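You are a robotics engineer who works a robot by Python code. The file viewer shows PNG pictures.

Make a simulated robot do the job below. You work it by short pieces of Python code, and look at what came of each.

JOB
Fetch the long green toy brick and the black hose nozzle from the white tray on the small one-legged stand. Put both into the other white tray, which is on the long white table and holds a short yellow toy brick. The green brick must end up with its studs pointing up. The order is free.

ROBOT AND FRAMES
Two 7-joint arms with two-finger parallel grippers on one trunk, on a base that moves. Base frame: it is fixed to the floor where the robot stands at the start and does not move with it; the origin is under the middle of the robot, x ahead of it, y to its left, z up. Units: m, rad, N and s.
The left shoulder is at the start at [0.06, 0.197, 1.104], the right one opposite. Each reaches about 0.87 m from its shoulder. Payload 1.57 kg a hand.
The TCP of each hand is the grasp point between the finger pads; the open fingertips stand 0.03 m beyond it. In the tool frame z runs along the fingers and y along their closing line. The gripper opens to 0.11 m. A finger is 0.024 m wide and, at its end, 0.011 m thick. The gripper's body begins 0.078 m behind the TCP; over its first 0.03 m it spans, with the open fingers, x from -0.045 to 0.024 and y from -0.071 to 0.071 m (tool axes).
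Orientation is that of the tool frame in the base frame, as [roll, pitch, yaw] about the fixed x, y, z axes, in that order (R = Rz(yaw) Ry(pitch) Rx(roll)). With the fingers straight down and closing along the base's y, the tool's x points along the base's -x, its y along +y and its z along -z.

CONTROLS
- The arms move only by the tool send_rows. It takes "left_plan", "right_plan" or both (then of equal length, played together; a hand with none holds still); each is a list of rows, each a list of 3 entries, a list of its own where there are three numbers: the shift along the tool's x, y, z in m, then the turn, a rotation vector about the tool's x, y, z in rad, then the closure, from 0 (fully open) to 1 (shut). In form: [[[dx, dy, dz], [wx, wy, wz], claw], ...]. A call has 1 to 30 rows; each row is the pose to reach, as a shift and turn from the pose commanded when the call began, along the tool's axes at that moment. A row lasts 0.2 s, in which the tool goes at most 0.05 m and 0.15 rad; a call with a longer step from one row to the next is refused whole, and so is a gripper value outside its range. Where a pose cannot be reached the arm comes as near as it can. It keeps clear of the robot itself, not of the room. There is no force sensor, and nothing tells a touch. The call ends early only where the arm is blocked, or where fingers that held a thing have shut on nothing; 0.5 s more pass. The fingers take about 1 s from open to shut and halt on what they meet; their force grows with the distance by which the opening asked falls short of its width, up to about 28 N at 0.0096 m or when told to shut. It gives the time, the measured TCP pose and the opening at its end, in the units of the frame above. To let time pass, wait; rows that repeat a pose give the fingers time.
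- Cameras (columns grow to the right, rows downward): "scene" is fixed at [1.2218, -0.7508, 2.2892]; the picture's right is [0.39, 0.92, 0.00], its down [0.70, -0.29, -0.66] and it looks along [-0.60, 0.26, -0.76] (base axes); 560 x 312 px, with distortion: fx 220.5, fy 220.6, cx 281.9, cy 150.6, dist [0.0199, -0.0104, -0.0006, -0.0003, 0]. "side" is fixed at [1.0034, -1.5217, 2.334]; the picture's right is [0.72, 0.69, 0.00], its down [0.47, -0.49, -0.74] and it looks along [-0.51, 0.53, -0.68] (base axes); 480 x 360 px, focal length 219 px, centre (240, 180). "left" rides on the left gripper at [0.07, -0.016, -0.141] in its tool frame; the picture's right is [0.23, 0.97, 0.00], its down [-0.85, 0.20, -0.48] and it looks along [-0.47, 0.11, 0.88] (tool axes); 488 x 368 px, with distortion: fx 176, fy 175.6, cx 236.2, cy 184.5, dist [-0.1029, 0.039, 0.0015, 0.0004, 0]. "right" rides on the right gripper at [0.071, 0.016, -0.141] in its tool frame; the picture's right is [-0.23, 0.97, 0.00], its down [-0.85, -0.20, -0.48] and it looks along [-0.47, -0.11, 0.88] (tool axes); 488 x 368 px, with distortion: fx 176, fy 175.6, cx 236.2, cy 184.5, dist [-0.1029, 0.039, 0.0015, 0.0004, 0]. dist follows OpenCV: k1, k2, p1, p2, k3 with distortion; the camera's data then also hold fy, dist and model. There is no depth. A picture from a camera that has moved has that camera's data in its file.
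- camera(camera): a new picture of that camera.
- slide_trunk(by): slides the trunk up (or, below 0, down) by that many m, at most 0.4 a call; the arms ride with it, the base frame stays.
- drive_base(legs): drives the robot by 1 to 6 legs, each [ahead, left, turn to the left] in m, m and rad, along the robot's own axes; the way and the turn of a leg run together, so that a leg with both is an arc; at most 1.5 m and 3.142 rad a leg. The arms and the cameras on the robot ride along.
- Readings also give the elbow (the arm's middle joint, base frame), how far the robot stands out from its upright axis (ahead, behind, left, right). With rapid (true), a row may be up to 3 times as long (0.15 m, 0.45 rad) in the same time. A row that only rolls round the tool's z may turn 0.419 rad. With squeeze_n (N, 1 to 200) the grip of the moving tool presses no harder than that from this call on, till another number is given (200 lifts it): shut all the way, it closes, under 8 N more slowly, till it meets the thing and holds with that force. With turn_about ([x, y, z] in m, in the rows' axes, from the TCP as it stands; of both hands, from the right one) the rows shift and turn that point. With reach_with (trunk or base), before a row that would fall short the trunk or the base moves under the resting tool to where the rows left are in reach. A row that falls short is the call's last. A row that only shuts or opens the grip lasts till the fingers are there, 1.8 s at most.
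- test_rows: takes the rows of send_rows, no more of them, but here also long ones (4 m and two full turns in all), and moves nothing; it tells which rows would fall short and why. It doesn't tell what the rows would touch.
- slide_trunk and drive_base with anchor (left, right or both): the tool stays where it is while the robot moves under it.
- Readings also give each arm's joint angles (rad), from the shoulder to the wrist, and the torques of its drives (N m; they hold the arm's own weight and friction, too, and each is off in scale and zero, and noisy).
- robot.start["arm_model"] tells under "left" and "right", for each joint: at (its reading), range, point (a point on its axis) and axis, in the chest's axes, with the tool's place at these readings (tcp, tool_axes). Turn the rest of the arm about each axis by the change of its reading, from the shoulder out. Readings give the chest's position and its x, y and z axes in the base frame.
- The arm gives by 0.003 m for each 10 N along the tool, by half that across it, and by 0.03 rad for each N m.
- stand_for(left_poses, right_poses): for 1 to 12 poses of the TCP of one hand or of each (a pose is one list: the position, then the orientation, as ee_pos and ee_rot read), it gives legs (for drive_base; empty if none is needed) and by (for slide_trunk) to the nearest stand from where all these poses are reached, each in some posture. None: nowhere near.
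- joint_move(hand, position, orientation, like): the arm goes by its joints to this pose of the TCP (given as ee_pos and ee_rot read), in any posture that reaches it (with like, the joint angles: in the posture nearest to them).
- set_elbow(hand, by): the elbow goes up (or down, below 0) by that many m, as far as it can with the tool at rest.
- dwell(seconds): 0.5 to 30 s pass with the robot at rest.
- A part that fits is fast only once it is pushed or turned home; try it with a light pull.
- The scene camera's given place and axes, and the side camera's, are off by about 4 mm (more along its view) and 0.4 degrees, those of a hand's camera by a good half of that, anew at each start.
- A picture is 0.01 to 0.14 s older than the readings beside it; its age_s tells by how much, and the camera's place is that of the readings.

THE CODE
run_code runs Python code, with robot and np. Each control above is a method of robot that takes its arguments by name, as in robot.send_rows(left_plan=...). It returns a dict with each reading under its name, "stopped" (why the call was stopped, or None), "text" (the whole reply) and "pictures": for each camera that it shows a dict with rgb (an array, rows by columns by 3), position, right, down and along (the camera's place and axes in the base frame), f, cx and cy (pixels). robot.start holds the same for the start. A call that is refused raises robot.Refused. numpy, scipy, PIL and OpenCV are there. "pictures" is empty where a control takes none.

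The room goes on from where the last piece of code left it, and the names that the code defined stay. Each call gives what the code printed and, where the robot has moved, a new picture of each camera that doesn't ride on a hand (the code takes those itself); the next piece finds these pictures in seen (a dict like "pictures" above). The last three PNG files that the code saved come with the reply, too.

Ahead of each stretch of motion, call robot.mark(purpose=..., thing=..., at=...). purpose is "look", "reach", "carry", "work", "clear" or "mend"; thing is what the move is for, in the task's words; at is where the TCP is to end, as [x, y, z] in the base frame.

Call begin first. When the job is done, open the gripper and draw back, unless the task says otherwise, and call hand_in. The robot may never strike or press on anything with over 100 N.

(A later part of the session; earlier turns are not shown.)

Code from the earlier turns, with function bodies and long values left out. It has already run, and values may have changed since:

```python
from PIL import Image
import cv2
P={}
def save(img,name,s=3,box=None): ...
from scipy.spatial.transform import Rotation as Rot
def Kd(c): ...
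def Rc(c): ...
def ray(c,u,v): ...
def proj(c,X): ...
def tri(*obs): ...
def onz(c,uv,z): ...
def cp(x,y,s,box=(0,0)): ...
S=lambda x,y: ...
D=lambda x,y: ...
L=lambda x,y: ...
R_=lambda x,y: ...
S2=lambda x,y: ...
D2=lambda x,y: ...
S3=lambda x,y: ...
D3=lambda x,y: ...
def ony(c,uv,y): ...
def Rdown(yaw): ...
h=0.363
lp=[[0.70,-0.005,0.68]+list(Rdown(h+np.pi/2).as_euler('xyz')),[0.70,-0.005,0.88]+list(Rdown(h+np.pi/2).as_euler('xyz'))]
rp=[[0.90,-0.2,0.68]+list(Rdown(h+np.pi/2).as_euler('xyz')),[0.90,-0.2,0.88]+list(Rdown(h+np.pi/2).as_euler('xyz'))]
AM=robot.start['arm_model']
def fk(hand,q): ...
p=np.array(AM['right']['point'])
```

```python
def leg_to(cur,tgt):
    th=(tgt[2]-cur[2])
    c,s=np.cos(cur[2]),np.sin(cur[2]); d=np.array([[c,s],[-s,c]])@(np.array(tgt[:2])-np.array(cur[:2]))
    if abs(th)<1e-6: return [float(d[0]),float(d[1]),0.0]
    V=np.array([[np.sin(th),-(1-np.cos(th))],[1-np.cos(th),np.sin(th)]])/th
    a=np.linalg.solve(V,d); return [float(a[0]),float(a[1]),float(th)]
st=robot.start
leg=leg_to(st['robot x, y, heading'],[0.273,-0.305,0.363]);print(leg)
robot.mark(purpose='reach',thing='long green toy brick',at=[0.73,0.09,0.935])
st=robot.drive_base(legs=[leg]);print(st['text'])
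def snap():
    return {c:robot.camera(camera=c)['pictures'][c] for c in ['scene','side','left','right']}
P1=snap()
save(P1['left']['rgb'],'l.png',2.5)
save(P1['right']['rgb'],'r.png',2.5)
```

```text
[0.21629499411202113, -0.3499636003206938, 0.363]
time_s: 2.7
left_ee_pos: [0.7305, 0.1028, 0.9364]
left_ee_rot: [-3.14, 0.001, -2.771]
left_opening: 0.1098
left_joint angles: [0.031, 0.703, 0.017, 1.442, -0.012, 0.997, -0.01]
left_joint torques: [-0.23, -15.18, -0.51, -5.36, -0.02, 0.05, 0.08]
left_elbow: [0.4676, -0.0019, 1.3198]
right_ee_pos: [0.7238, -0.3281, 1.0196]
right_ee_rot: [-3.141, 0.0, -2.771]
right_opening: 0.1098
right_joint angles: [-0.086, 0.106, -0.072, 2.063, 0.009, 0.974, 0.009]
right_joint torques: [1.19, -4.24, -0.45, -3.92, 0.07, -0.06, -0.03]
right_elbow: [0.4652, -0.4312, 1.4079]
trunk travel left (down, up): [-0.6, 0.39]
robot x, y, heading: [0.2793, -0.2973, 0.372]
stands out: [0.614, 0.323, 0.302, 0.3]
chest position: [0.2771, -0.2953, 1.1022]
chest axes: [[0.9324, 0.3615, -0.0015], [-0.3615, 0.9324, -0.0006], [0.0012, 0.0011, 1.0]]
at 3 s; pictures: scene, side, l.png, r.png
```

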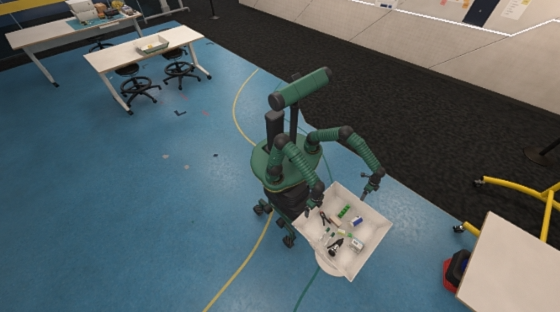

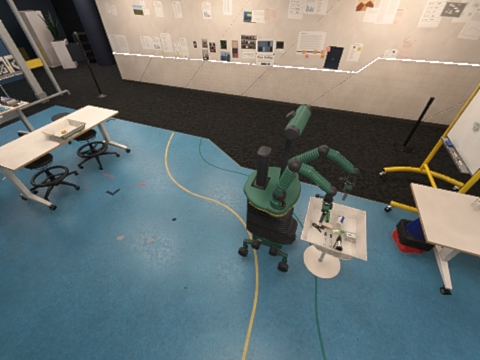

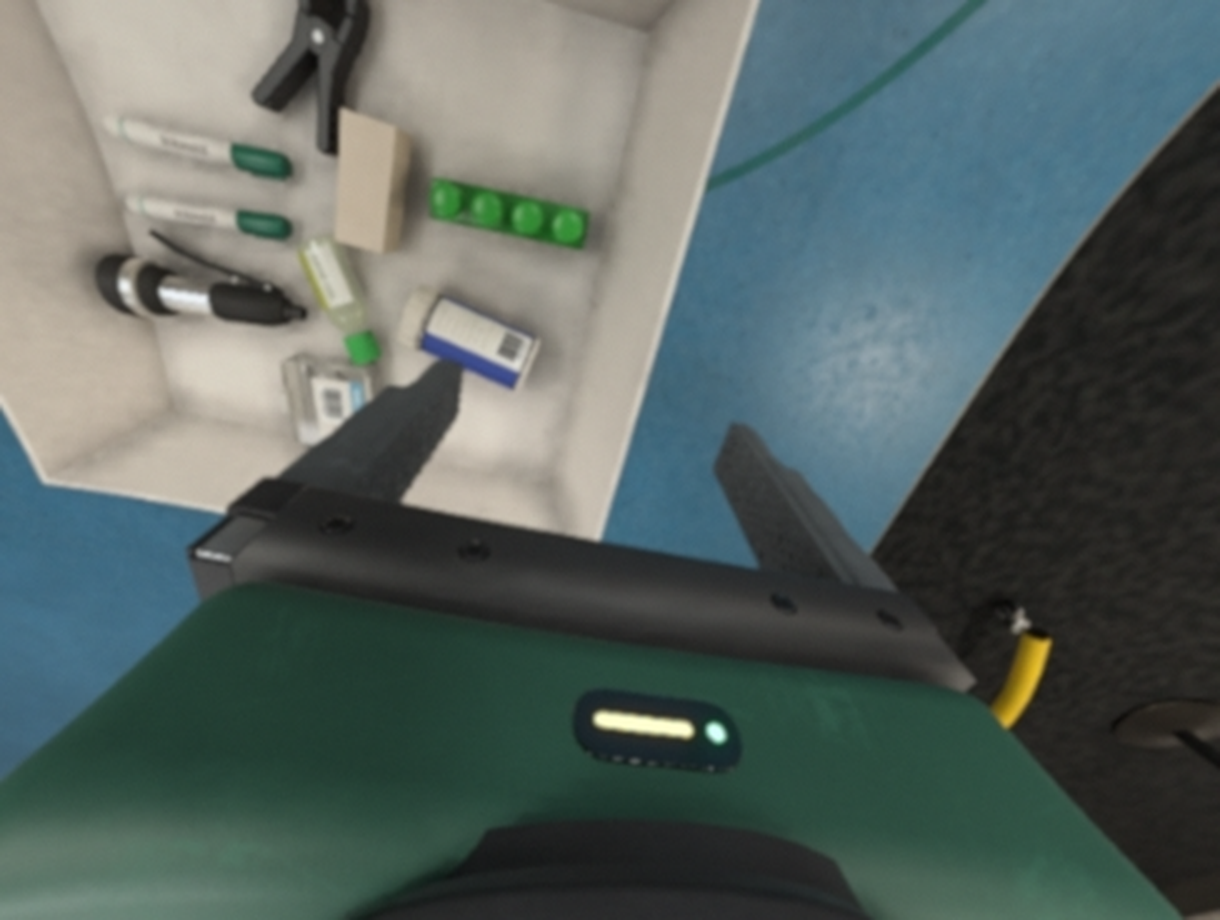

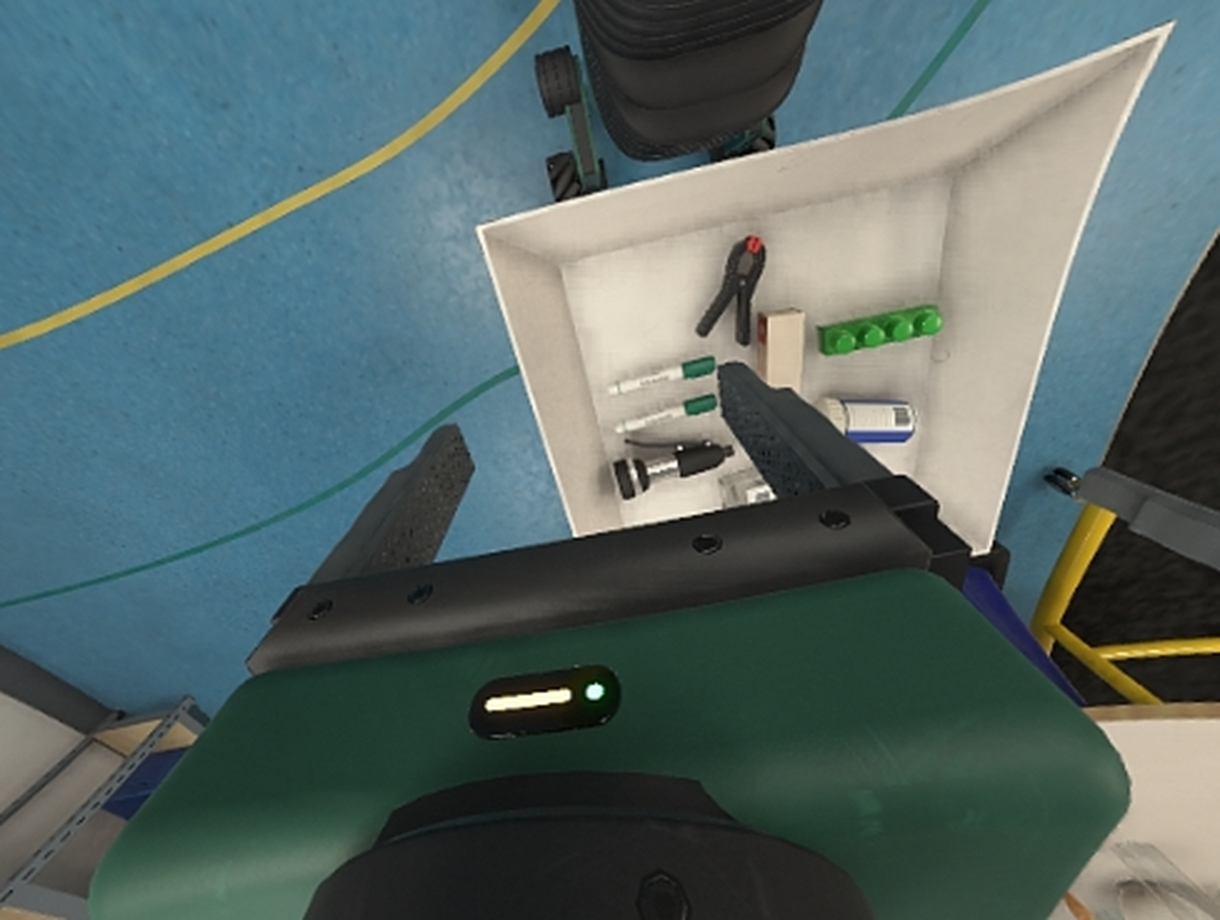

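```python
save(P1['left']['rgb'],'a.png',6,(30,30,250,170))
save(P1['right']['rgb'],'b.png',9,(235,90,385,210))
```

```text
at 3 s; pictures: a.png, b.png
```

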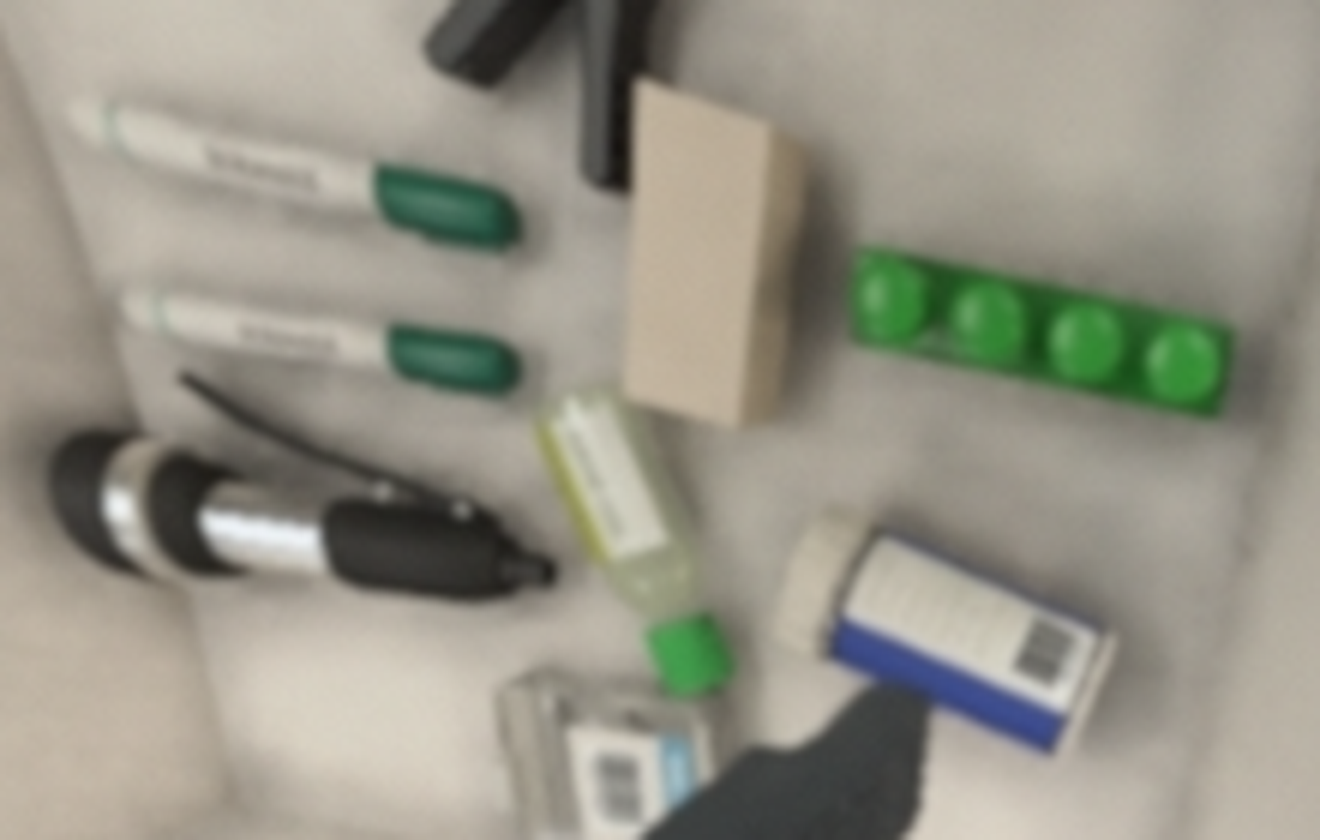

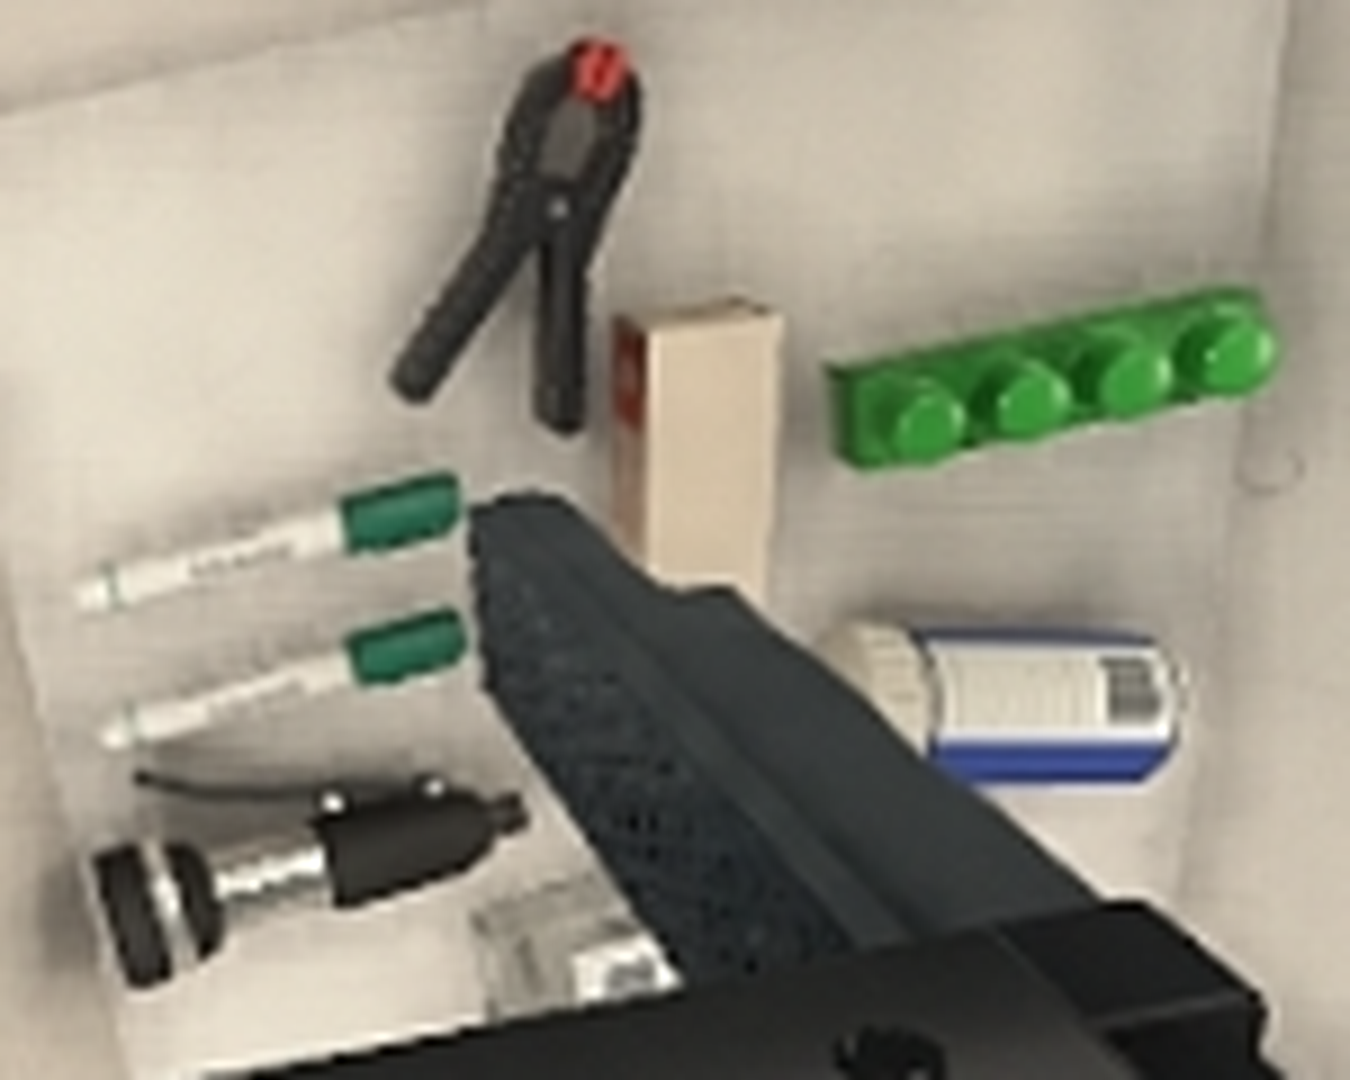

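```python
L1=lambda x,y:(P1['left'],cp(x,y,6,(30,30)))
R1=lambda x,y:(P1['right'],cp(x,y,9,(235,90)))
L1f=lambda x,y:(P1['left'],cp(x,y,2.5))
R1f=lambda x,y:(P1['right'],cp(x,y,2.5))
for n,a,b in [('stud1',(890,302),(927,421)),('stud2',(987,322),(1032,399)),('stud3',(1086,343),(1135,374)),('stud4',(1184,364),(1238,350)),
 ('brick top corner',(852,338),(857,468)),('rivet1',(385,490),(334,802)),('rivet2',(461,510),(434,787)),('lever tip',(184,376),(138,777)),('tail',(553,572),(524,811)),
 ('head ring ctr',(140,512),(165,905)),('body ctr',(400,548),(400,845)),('chrome ctr',(265,526),(270,877)),
 ('pen2 ring',(160,312),(128,722)),('pen2 cap',(453,360),(405,648)),('pen1 ring',(110,122),(113,585)),('box c',(640,80),(645,332)),('box c2',(770,124),(780,315)),('barcode',(1045,650),(1128,690)),('case barcode',(617,785),(630,975))]:
    print(n,*tri(L1(*a),R1(*b)))
print('floor NL',*tri(L1f(650,32),R1f(952,174)))
print('rim FL', onz(*L1f(45,483),0.742), 'rim NR',onz(*R1f(478,228),0.742),'NL',onz(*R1f(1172,22),0.742))
def ortho(c,z,ctr,yaw,w,h,res=0.0005,name=None,grid=0.02,marks=()):
    # picture up = along yaw, picture left = yaw+90
    a=np.array([np.cos(yaw),np.sin(yaw)]);l=np.array([-np.sin(yaw),np.cos(yaw)])
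    W,H=int(w/res),int(h/res)
    jj,ii=np.meshgrid(np.arange(W),np.arange(H))
    XY=np.array(ctr[:2])+((H/2-ii)*res)[...,None]*a+((W/2-jj)*res)[...,None]*l
    X=np.concatenate([XY,np.full((H,W,1),z)],2).reshape(-1,3)
    Xc=(X-c['position'])@Rc(c);K,d=Kd(c);x=Xc[:,0]/Xc[:,2];y=Xc[:,1]/Xc[:,2];r2=x*x+y*y
    k=1+d[0]*r2+d[1]*r2**2+d[4]*r2**3
    u=K[0,0]*(x*k+2*d[2]*x*y+d[3]*(r2+2*x*x))+K[0,2];v=K[1,1]*(y*k+d[2]*(r2+2*y*y)+2*d[3]*x*y)+K[1,2]
    u[Xc[:,2]<0.01]=-10
    im=cv2.remap(c['rgb'],u.reshape(H,W).astype(np.float32),v.reshape(H,W).astype(np.float32),cv2.INTER_CUBIC)
    if grid:
        g=grid/res
        for i in range(-int(H/2/g),int(H/2/g)+1):
            for j in range(-int(W/2/g),int(W/2/g)+1):
                cv2.circle(im,(int(W/2+j*g),int(H/2+i*g)),4 if i==0 and j==0 else 1,(255,0,0),-1)
    if name: Image.fromarray(im).save(name)
    return im
ortho(P1['left'],0.665,(0.80,-0.105),0.363,0.55,0.42,name='a.png');ortho(P1['right'],0.665,(0.80,-0.105),0.363,0.55,0.42,name='b.png');
```

```text
stud1 [ 0.7172 -0.0456  0.6858] [0.0006 0.0006]
stud2 [ 0.705  -0.0156  0.6866] [0.0007 0.0007]
stud3 [0.6924 0.0148 0.6851] [0.0006 0.0006]
stud4 [0.68   0.0453 0.6837] [0.0008 0.0008]
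brick top corner [ 0.7364 -0.0551  0.6735] [0.0012 0.0012]
rivet1 [ 0.8837 -0.1907  0.6611] [0.0006 0.0006]
rivet2 [ 0.8704 -0.1592  0.668 ] [0.0001 0.0001]
lever tip [ 0.8839 -0.2613  0.6616] [0.0003 0.0003]
tail [ 0.8762 -0.1231  0.6636] [0.0006 0.0006]
head ring ctr [ 0.9232 -0.2466  0.6879] [0.0035 0.0035]
body ctr [ 0.8901 -0.169   0.6796] [0.0013 0.0013]
chrome ctr [ 0.9077 -0.212   0.6832] [0.0018 0.0018]
pen2 ring [ 0.8642 -0.2685  0.6636] [0.0009 0.0009]
pen2 cap [ 0.8235 -0.1802  0.661 ] [0.0003 0.0003]
pen1 ring [ 0.8141 -0.2823  0.6671] [0.0001 0.0001]
box c [ 0.7058 -0.1401  0.682 ] [0.0014 0.0014]
box c2 [ 0.6941 -0.1012  0.6828] [0.0014 0.0014]
barcode [0.7888 0.0558 0.6916] [0.0014 0.0014]
case barcode [ 0.936  -0.0667  0.6749] [0.0035 0.0035]
floor NL [0.5366 0.0201 0.6506] [0.0041 0.0041]
rim FL [ 1.1294 -0.2491  0.742 ] rim NR [ 0.6626 -0.4351  0.742 ] NL [0.4729 0.0449 0.742 ]
at 3 s; pictures: a.png, b.png
```

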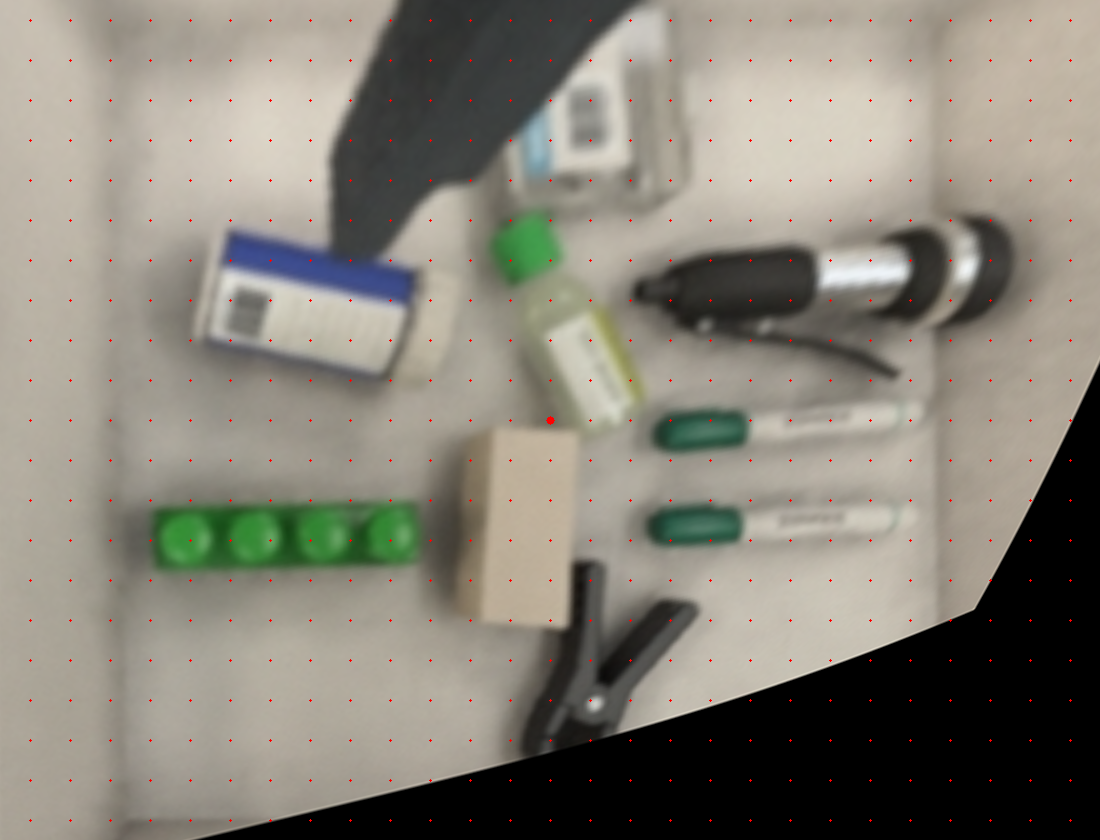

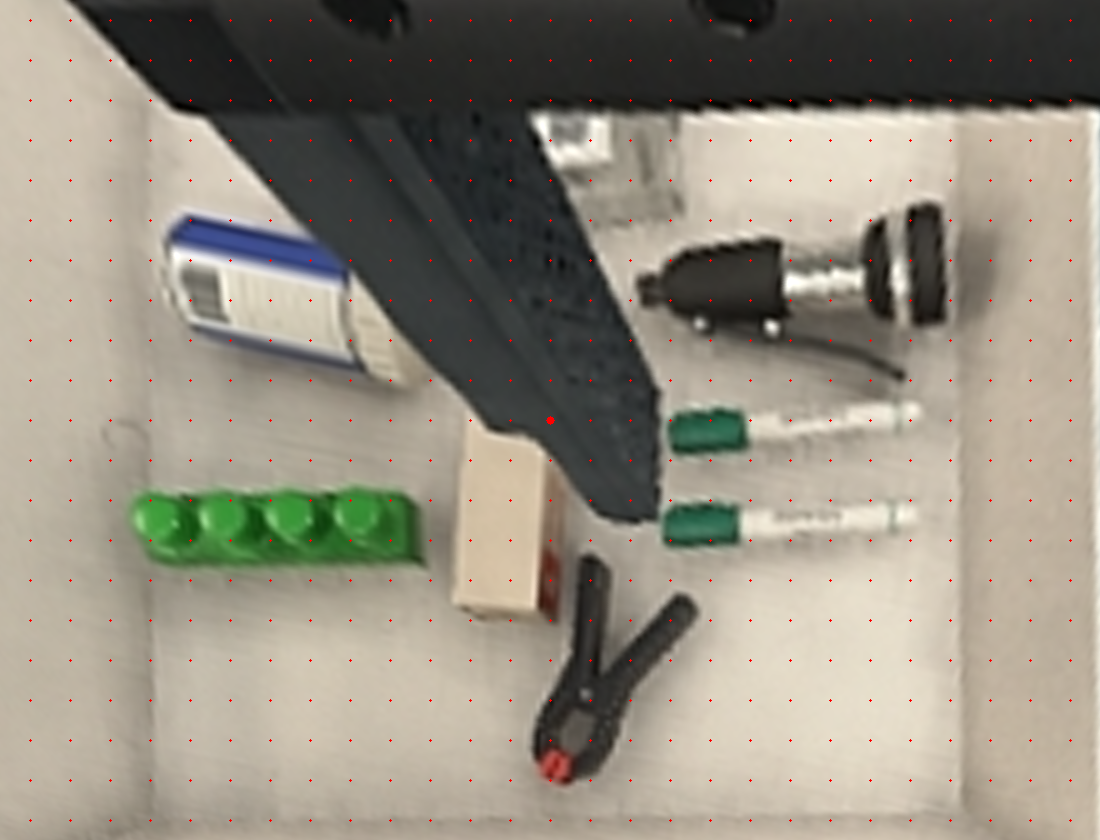

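```python
from scipy.spatial.transform import Slerp
def pose(st,h): return np.array(st[h+'_ee_pos'],float),Rot.from_euler('xyz',st[h+'_ee_rot'])
def claw(w): return float(np.clip(1-w/0.11,0,1))
CL={'left':0.0,'right':0.0}
def ease(t): return 0.5-0.5*np.cos(np.pi*t)
def plan(st,h,p1,R1_=None,c1=None,n=8,via=None,c0=None):
    p0,R0=pose(st,h); p1=np.array(p1,float)
    c0=CL[h] if c0 is None else c0; c1=c0 if c1 is None else c1
    rv=np.zeros(3) if R1_ is None else (R0.inv()*R1_).as_rotvec()
    rows=[]
    for i in range(1,n+1):
        s=0.5*ease(i/n)+0.5*i/n
        p=p0+(p1-p0)*s if via is None else (1-s)**2*p0+2*s*(1-s)*np.array(via)+s*s*p1
        rows.append([R0.inv().apply(p-p0).tolist(),(rv*s).tolist(),float(c0+(c1-c0)*i/n)])
    return rows
def send(**k):
    global st
    st=robot.send_rows(**k)
    for h in ('left','right'):
        if h+'_plan' in k: CL[h]=k[h+'_plan'][-1][2]
    print(st['text']); return st
gB=np.array([0.6987,-0.0003,0.77]); RB=Rdown(0.389-np.pi/2)
gN=np.array([0.888,-0.181,0.77]); RN=Rdown(0.39+np.pi/2)
lp=plan(st,'left',gB,RB,claw(0.064),n=15,via=[0.70,0.01,0.89])
rp=plan(st,'right',gN,RN,claw(0.072),n=15,via=[0.87,-0.20,0.93])
print(robot.test_rows(left_plan=lp,right_plan=rp)['text'])
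print(robot.test_rows(left_plan=plan(st,'left',gB-[0,0,0.095],RB,n=15),right_plan=plan(st,'right',gN-[0,0,0.095],RN,n=15))['text'])
```

```text
every row is in reach
every row is in reach
at 3 s; pictures: scene, side
```

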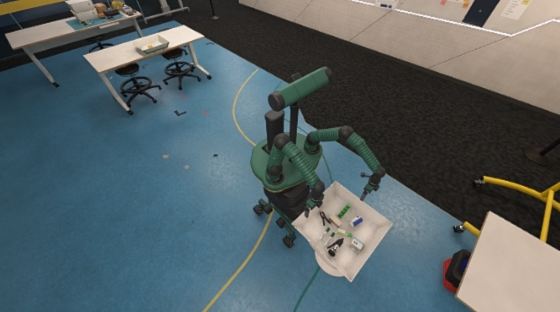

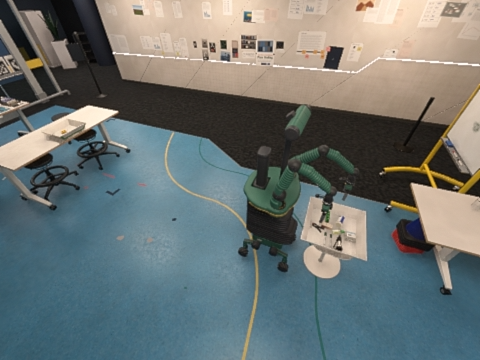

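```python
robot.mark(purpose='reach',thing='long green toy brick and black hose nozzle',at=gB.tolist())
send(left_plan=lp,right_plan=rp)
P2=snap()
save(P2['left']['rgb'],'l.png',2.5)
save(P2['right']['rgb'],'r.png',2.5)
```

```text
time_s: 6.8
left_ee_pos: [0.6994, -0.0009, 0.7718]
left_ee_rot: [-3.139, -0.006, 1.965]
left_opening: 0.0639
left_joint angles: [0.047, 0.922, 0.283, 1.74, -0.456, 0.545, -1.025]
left_joint torques: [1.28, -15.89, 0.88, -3.16, 0.02, 0.09, -0.05]
left_elbow: [0.5119, 0.0081, 1.2639]
right_ee_pos: [0.8881, -0.182, 0.7723]
right_ee_rot: [-3.141, 0.0, -1.185]
right_opening: 0.0715
right_joint angles: [-0.024, 1.175, 0.236, 1.133, -0.29, 0.859, -1.279]
right_joint torques: [0.59, -11.41, 1.7, -3.66, 0.03, 0.09, -0.01]
right_elbow: [0.6783, -0.3328, 1.1905]
left joints allow a turn about the tool's z of: [2.443, -3.316]
right joints allow a turn about the tool's z of: [4.363, -1.92]
trunk travel left (down, up): [-0.6, 0.39]
robot x, y, heading: [0.2792, -0.2974, 0.372]
stands out: [0.668, 0.322, 0.302, 0.3]
chest position: [0.2793, -0.2958, 1.1041]
chest axes: [[0.9324, 0.3613, -0.0031], [-0.3613, 0.9325, -0.0001], [0.0029, 0.0012, 1.0]]
at 7 s; pictures: scene, side, l.png, r.png
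```

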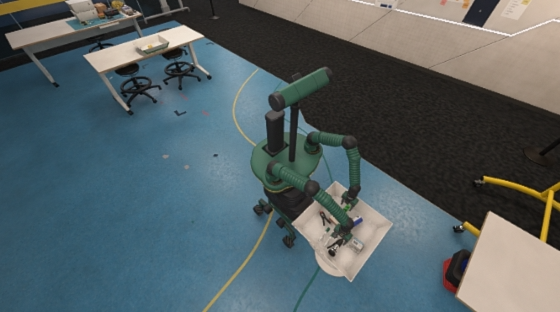

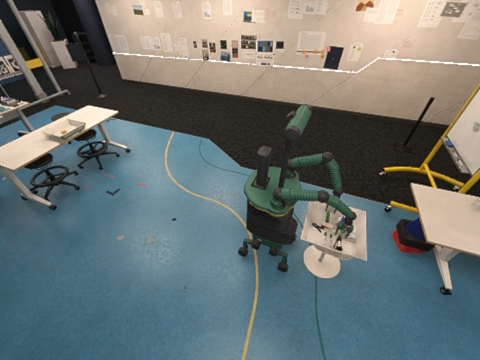

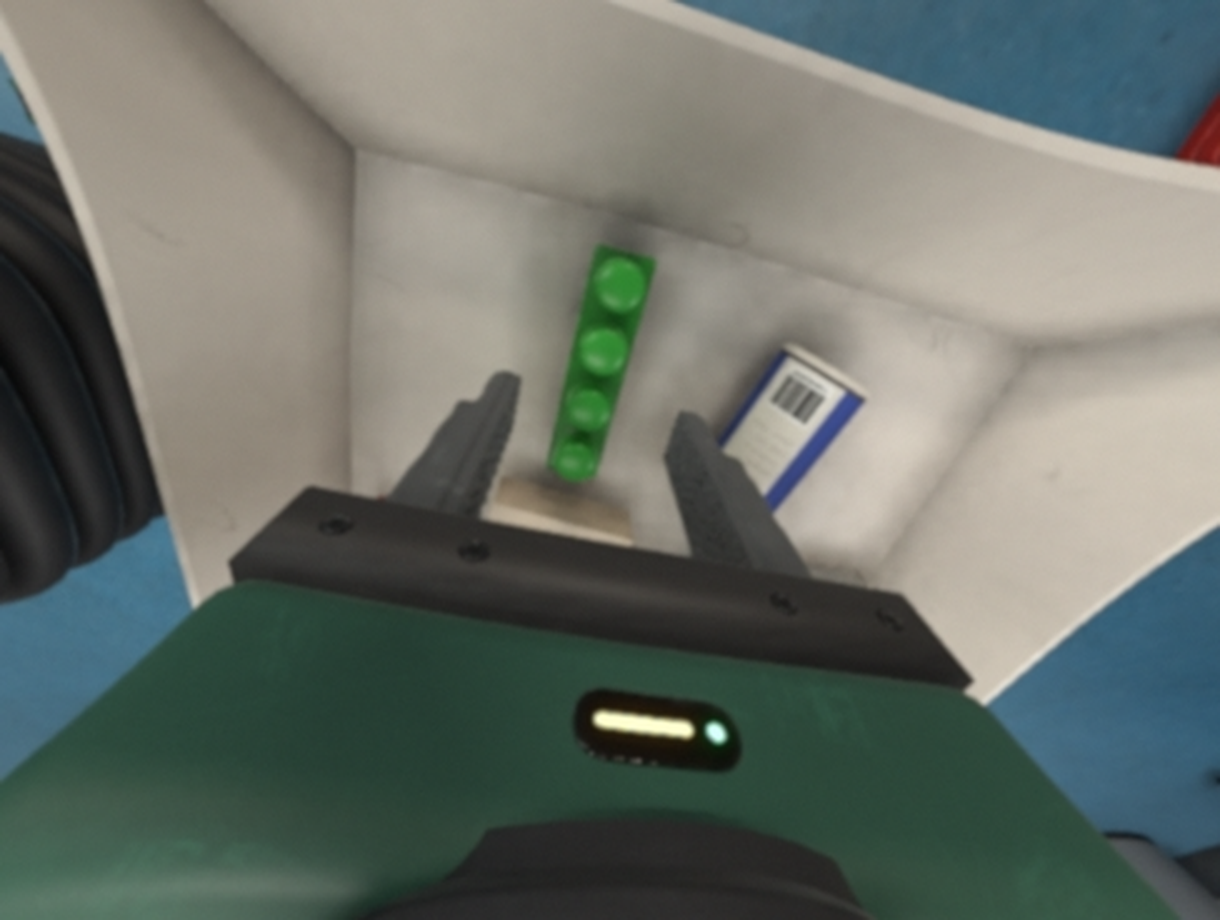

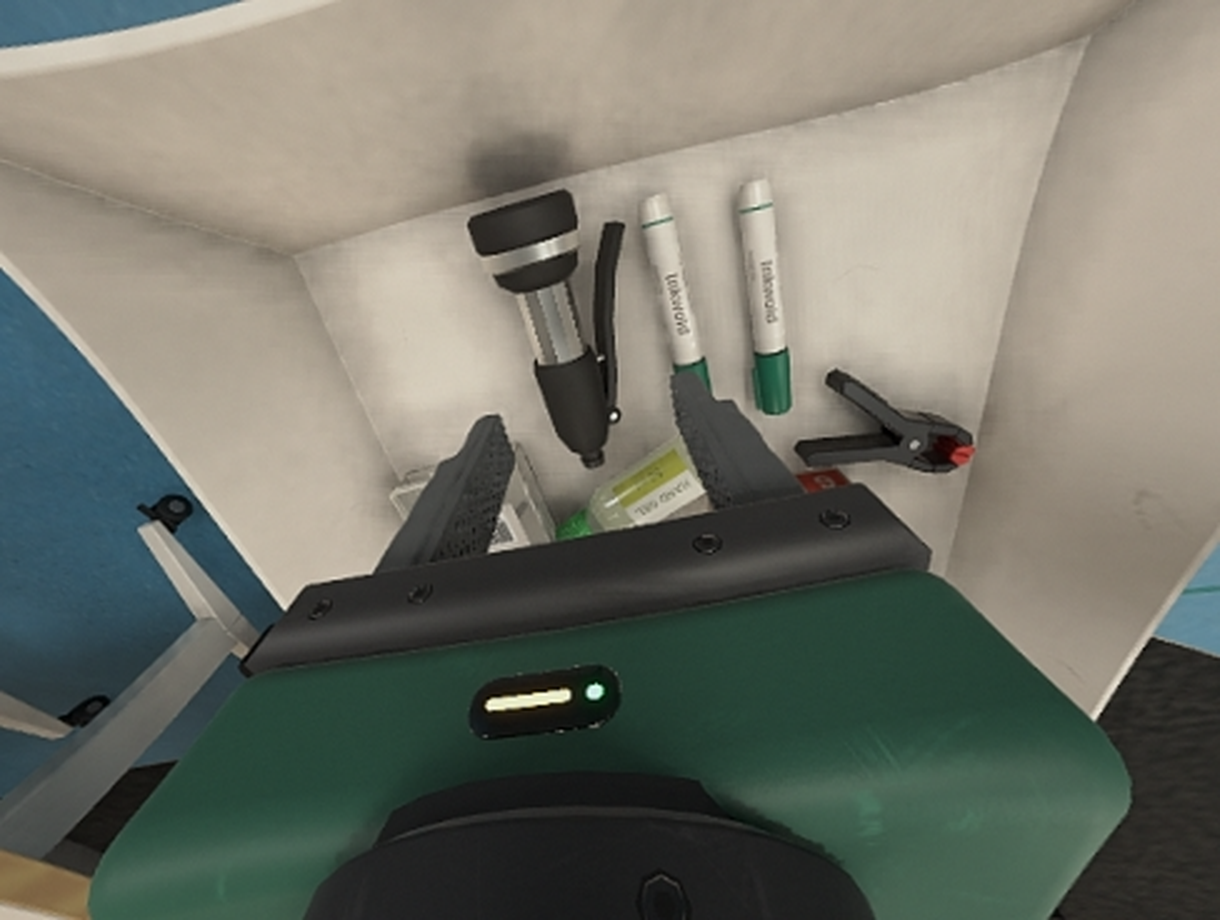

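```python
L2=lambda x,y:(P2['left'],cp(x,y,2.5))
R2=lambda x,y:(P2['right'],cp(x,y,2.5))
print('floor NL',*tri(L1f(650,32),L2(357,149),L(394,232)))
print('floor NR',*tri(R1f(562,265),R2(1088,37)))
print('floor FR',*tri(L1f(172,410),R2(296,256)))
print('stud4',*tri(L1(1184,364),R1(1238,350),L2(620,283)))
print('stud1',*tri(L1(890,302),R1(927,421),L2(575,465)))
print('rivet2',*tri(L1(461,510),R1(434,787),R2(614,416)))
print('rivet1',*tri(L1(385,490),R1(334,802),R2(601,358)))
print('pen2 ring',*tri(L1(160,312),R1(128,722),R2(657,222)))
print('lever tip',*tri(L1(184,376),R1(138,777),R2(615,224)))
print('tail',*tri(L1(553,572),R1(524,811),R2(595,463)))
a=ortho(P2['left'],0.672,gB,0.389,0.24,0.14,res=0.00025,grid=0.01)
b=ortho(P2['right'],0.668,gN,0.39,0.24,0.14,res=0.00025,grid=0.01)
Image.fromarray(np.vstack([a,b])).save('a.png')
```

```text
floor NL [0.5354 0.0214 0.6555] [0.0014 0.0019 0.0009]
floor NR [ 0.6904 -0.3641  0.6496] [0.0005 0.0005]
floor FR [ 1.057  -0.2187  0.6609] [0.0007 0.0007]
stud4 [0.6805 0.0464 0.6825] [0.0017 0.0004 0.0016]
stud1 [ 0.7181 -0.0462  0.688 ] [0.002  0.0008 0.0024]
rivet2 [ 0.8701 -0.1578  0.6698] [0.0006 0.0019 0.0023]
rivet1 [ 0.8832 -0.1892  0.6628] [0.001  0.0018 0.0023]
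pen2 ring [ 0.8652 -0.266   0.6632] [0.0024 0.0029 0.0047]
lever tip [ 0.8857 -0.2601  0.6602] [0.0025 0.0011 0.0035]
tail [ 0.8758 -0.1221  0.6655] [0.0011 0.0016 0.002 ]
at 7 s; pictures: a.png
```

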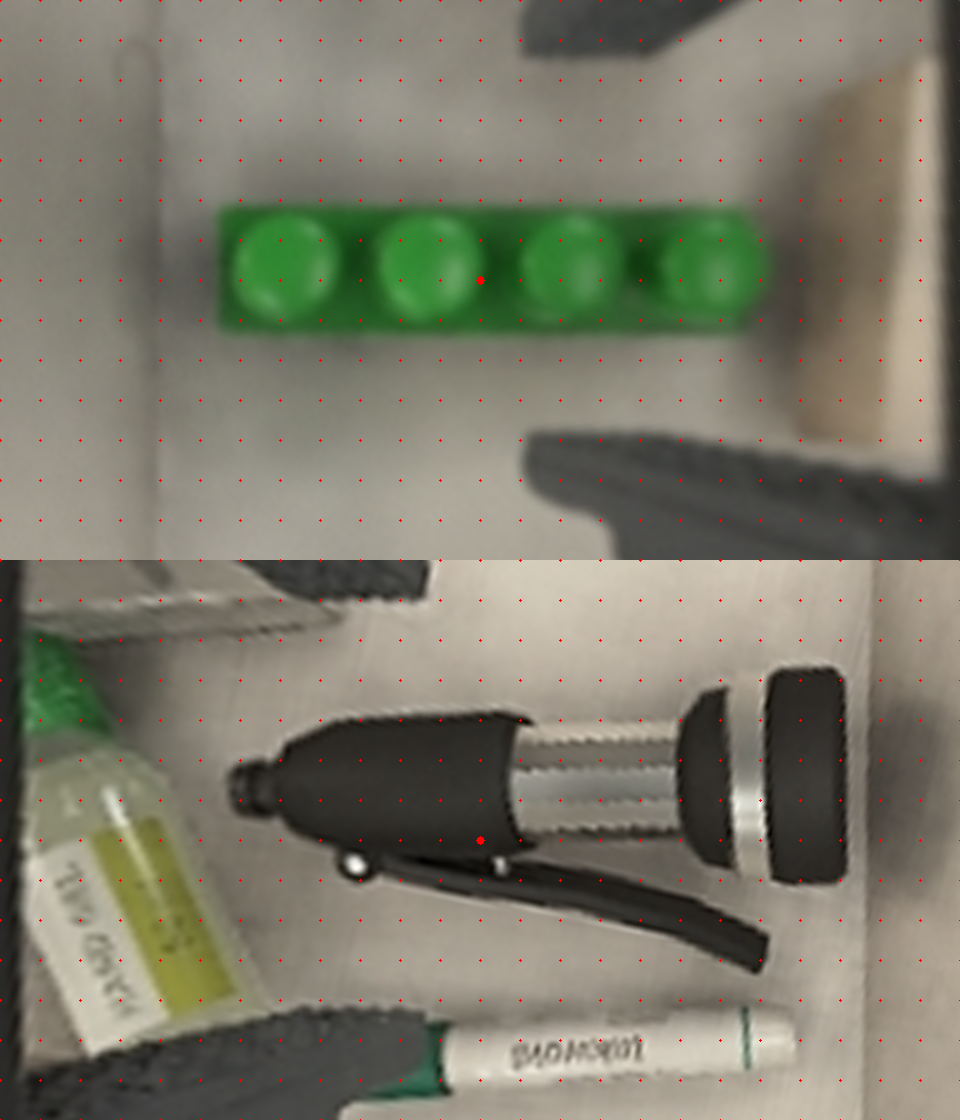

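```python
def patches(items,name,r=12,s=12,cols=4):
    tiles=[]
    for c,(u,v) in items:
        M=np.array([[1/s,0,u-r],[0,1/s,v-r]],np.float32)
        t=cv2.warpAffine(c['rgb'],M,(2*r*s,2*r*s),flags=cv2.INTER_CUBIC|cv2.WARP_INVERSE_MAP).astype(float)
        lo,hi=np.percentile(t,1),np.percentile(t,99);t=np.clip((t-lo)/(hi-lo+1e-6)*255,0,255).astype(np.uint8).copy()
        cv2.drawMarker(t,(r*s,r*s),(255,0,0),cv2.MARKER_CROSS,14,1);t[0]=0;t[:,0]=0;tiles.append(t)
    while len(tiles)%cols: tiles.append(np.zeros_like(tiles[0]))
    Image.fromarray(np.vstack([np.hstack(tiles[i:i+cols]) for i in range(0,len(tiles),cols)])).save(name)
patches([L1f(650,32),L2(357,149),L(394,232),R1f(952,174),R1f(562,265),R2(1088,37),L1f(172,410),R2(296,256),L1f(318,37),R1(558,207),R2(915,444),L(187,347),R1(826,367),R1(857,468),L1(852,338),L2(598,245)],'a.png')
```

```text
at 7 s; pictures: a.png
```

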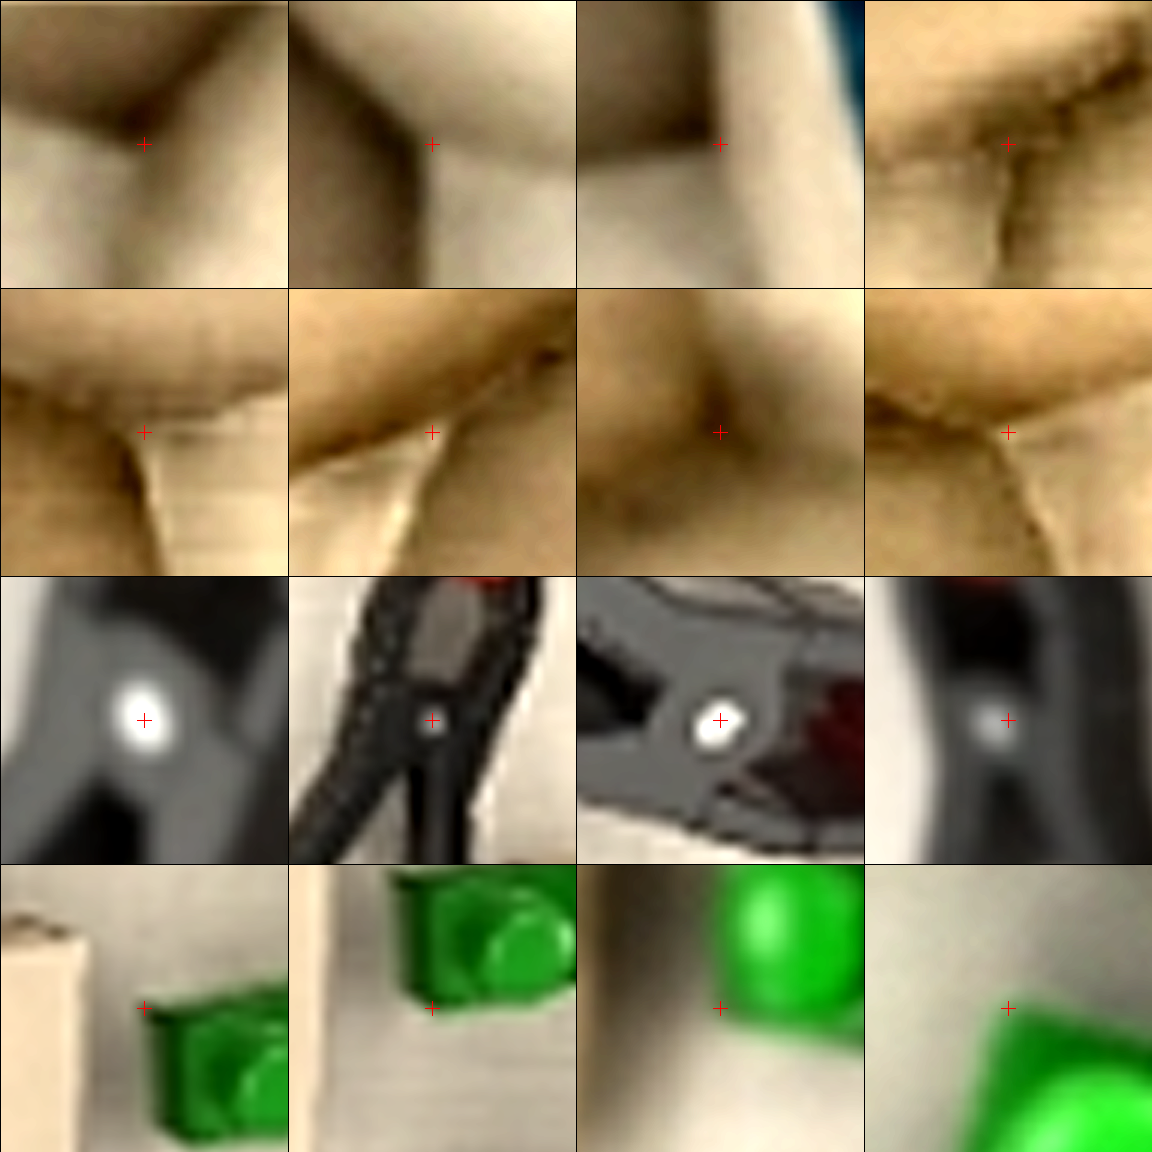

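```python
from scipy.optimize import least_squares
def sh(o,du,dv): return (o[0],(o[1][0]+du,o[1][1]+dv))
for PP in (P,P1,P2):
    for n in PP: PP[n]['name']=n
F={
'fNL':[sh(L1f(650,32),-0.5,0),sh(L2(357,149),-0.8,0),sh(L(394,232),-0.2,-0.2),sh(R1f(952,174),0,-0.3)],
'fNR':[sh(R1f(562,265),-0.7,0),sh(R2(1088,37),1.4,-1.0)],
'fFR':[sh(L1f(172,410),0,0.5),sh(R2(296,256),-1.2,0)],
'riv':[sh(L1f(318,37),-0.1,-0.2),R1(558,207),sh(R2(915,444),-0.2,0.4),sh(L(187,347),-1.2,0.4)],
's1':[L1(890,302),R1(927,421),L2(575,465)],'s2':[L1(987,322),R1(1032,399),L2(588,412)],'s3':[L1(1086,343),R1(1135,374),L2(603,351)],'s4':[L1(1184,364),R1(1238,350),L2(620,283)],
'r2':[L1(461,510),R1(434,787),R2(614,416)],
'lt':[L1(184,376),R1(138,777),R2(615,224)],
'rimNL':[S(502,98),D(228,125),L(396,130),R_(850,326),R1f(1174,20)],
'rimNR':[S(105,487),D(115,593),R1f(477,227)],
'rimFR':[S(640,1010),D(848,835),L1f(43,484)],
'rimFL':[S(1018,483),D(835,290)],
'red':[S(371,381),D(255,430),L(181,308),R_(648,478),R1(600,70),R2(963,455)],
'pen1':[S(432,537),D(390,540),L(190,432),L1(447,208),R1(400,512),R2(772,382)],
'pen2':[S(476,581),D(450,560),L(212,470),L1(453,360),R1(405,648)],
'bar':[L1(1045,650),R1(1128,690),L2(798,400)],
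'tc1':[S2(232,500),D2(112,640)],'tc2':[S2(1075,210),D2(948,173)],'tc3':[S2(908,118),D2(708,122)],
'mark':[S2(866,842),D2(900,836)],'pink':[S2(733,740),D2(688,780)],'pink2':[S2(912,695),D2(870,683)],
'y':[S2(640,292),D2(510,333)],'t1':[S2(792,257),D2(686,267)],'t2':[S2(706,198),D2(540,232)],'t3':[S2(586,325),D2(487,378)],'t4':[S2(500,262),D2(335,337)],
'cas1':[S2(484,825),D2(425,940)],'cas2':[S2(1113,540),D2(1022,485)],'A1':[S2(678,728),D2(620,782)],'B2':[S2(882,625),D2(806,625)],
}
names=['left','right','scene','side']
def corr(c,x):
    R=Rc(c);R2_=R@Rot.from_rotvec(x[:3]).as_matrix();d=dict(c);d['position']=c['position']+R@x[3:6];d['right'],d['down'],d['along']=R2_.T;return d
keys=list(F);X0=np.array([tri(*F[k])[0] for k in keys])
def res(v):
    cx=v[:24].reshape(4,6);X=v[24:].reshape(-1,3);r=[];Z=dict(zip(keys,X))
    for k,Xk in zip(keys,X):
        for c,uv in F[k]: r+=list((proj(corr(c,cx[names.index(c['name'])]),Xk)[0]-uv)/0.5)
    for i in range(4):
        f=0.6 if i<2 else 1
        r+=list(cx[i,:3]/(0.006*f))+list(cx[i,3:]/(0.004*f))
    r+=[Z['mark'][2]/0.003,Z['pink'][2]/0.003,Z['pink2'][2]/0.003]
    for g in (['fNL','fNR','fFR'],['s1','s2','s3','s4'],['rimNL','rimNR','rimFR','rimFL'],['tc1','tc2','tc3'],['t1','t2','t3','t4']):
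        r+=[(Z[a][2]-Z[g[0]][2])/0.001 for a in g[1:]]
    return np.array(r)
sol=least_squares(res,np.r_[np.zeros(24),X0.ravel()],loss='soft_l1',x_scale=0.01)
CX=dict(zip(names,sol.x[:24].reshape(4,6)));print(CX,sol.cost,len(sol.fun))
Z=dict(zip(keys,sol.x[24:].reshape(-1,3)))
for k in keys: print(k,Z[k])
```

```text
{'left': array([ 0.0015,  0.0008, -0.0018, -0.0013, -0.0001,  0.0036]), 'right': array([-0.0003,  0.0021,  0.0024,  0.0014,  0.0006, -0.0034]), 'scene': array([-0.0031,  0.0017, -0.0018,  0.0011,  0.0004, -0.0005]), 'side': array([ 0.001 , -0.0004, -0.0001,  0.0004, -0.0004,  0.0011])} 21.158102878794693 226
fNL [0.5373 0.0202 0.6556]
fNR [ 0.6892 -0.3643  0.6558]
fFR [ 1.0613 -0.2192  0.6558]
riv [ 0.6767 -0.1692  0.6754]
s1 [ 0.7175 -0.0443  0.6924]
s2 [ 0.7052 -0.0145  0.6927]
s3 [0.6926 0.0157 0.6923]
s4 [0.68  0.046 0.692]
r2 [ 0.8689 -0.156   0.6713]
lt [ 0.8854 -0.2589  0.6612]
rimNL [0.4687 0.0535 0.7406]
rimNR [ 0.6604 -0.4347  0.7405]
rimFR [ 1.1325 -0.2489  0.7399]
rimFL [0.94   0.2402 0.7406]
red [ 0.6377 -0.167   0.673 ]
pen1 [ 0.7774 -0.1906  0.6649]
pen2 [ 0.8224 -0.1767  0.6647]
bar [0.7873 0.0562 0.6988]
tc1 [-2.1764 -1.9125  0.748 ]
tc2 [-2.7985 -0.4399  0.748 ]
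tc3 [-3.419  -0.6914  0.748 ]
mark [-1.9189 -1.2031 -0.    ]
pink [-2.3615 -1.4208  0.0001]
pink2 [-2.391  -1.0616 -0.0001]
y [-2.6565 -1.2639  0.7773]
t1 [-2.5797 -0.9818  0.8251]
t2 [-2.9199 -1.1172  0.825 ]
t3 [-2.4198 -1.3401  0.825 ]
t4 [-2.7499 -1.4798  0.8251]
cas1 [-2.222  -1.8775  0.0282]
cas2 [-2.7869 -0.5443  0.0335]
A1 [-2.3917 -1.5122  0.0376]
B2 [-2.638  -1.0841  0.0261]
at 7 s; pictures: none, as the robot has not moved
```

```python
gB1=np.array([0.6992,0.0005,0.690]); gN1=np.array([0.888+0.0065*0.925,-0.181+0.0065*0.38,0.6895])
robot.mark(purpose='reach',thing='long green toy brick and black hose nozzle',at=gB1.tolist())
send(left_plan=plan(st,'left',gB1,RB,n=6),right_plan=plan(st,'right',gN1,RN,n=6))
P3=snap()
save(P3['left']['rgb'],'l.png',2.5)
save(P3['right']['rgb'],'r.png',2.5)
```

```text
time_s: 8.5
left_ee_pos: [0.699, 0.0001, 0.688]
left_ee_rot: [3.141, -0.001, 1.957]
left_opening: 0.0639
left_joint angles: [0.003, 1.14, 0.216, 1.634, -0.499, 0.419, -1.004]
left_joint torques: [0.51, -16.92, 0.65, -2.53, 0.02, -0.01, 0.03]
left_elbow: [0.537, 0.0091, 1.2047]
right_ee_pos: [0.8924, -0.1761, 0.6876]
right_ee_rot: [3.138, -0.002, -1.177]
right_opening: 0.0715
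right_joint angles: [-0.049, 1.419, 0.223, 0.92, -0.304, 0.831, -1.304]
right_joint torques: [0.87, -12.13, 1.26, -3.6, -0.03, -0.06, 0.04]
right_elbow: [0.6838, -0.3263, 1.1169]
left joints allow a turn about the tool's z of: [2.443, -3.491]
right joints allow a turn about the tool's z of: [4.712, -1.92]
trunk travel left (down, up): [-0.6, 0.39]
robot x, y, heading: [0.2792, -0.2974, 0.372]
stands out: [0.675, 0.322, 0.302, 0.3]
chest position: [0.2795, -0.2957, 1.1042]
chest axes: [[0.9324, 0.3613, -0.0033], [-0.3613, 0.9325, -0.0001], [0.003, 0.0013, 1.0]]
at 8 s; pictures: scene, side, l.png, r.png
```

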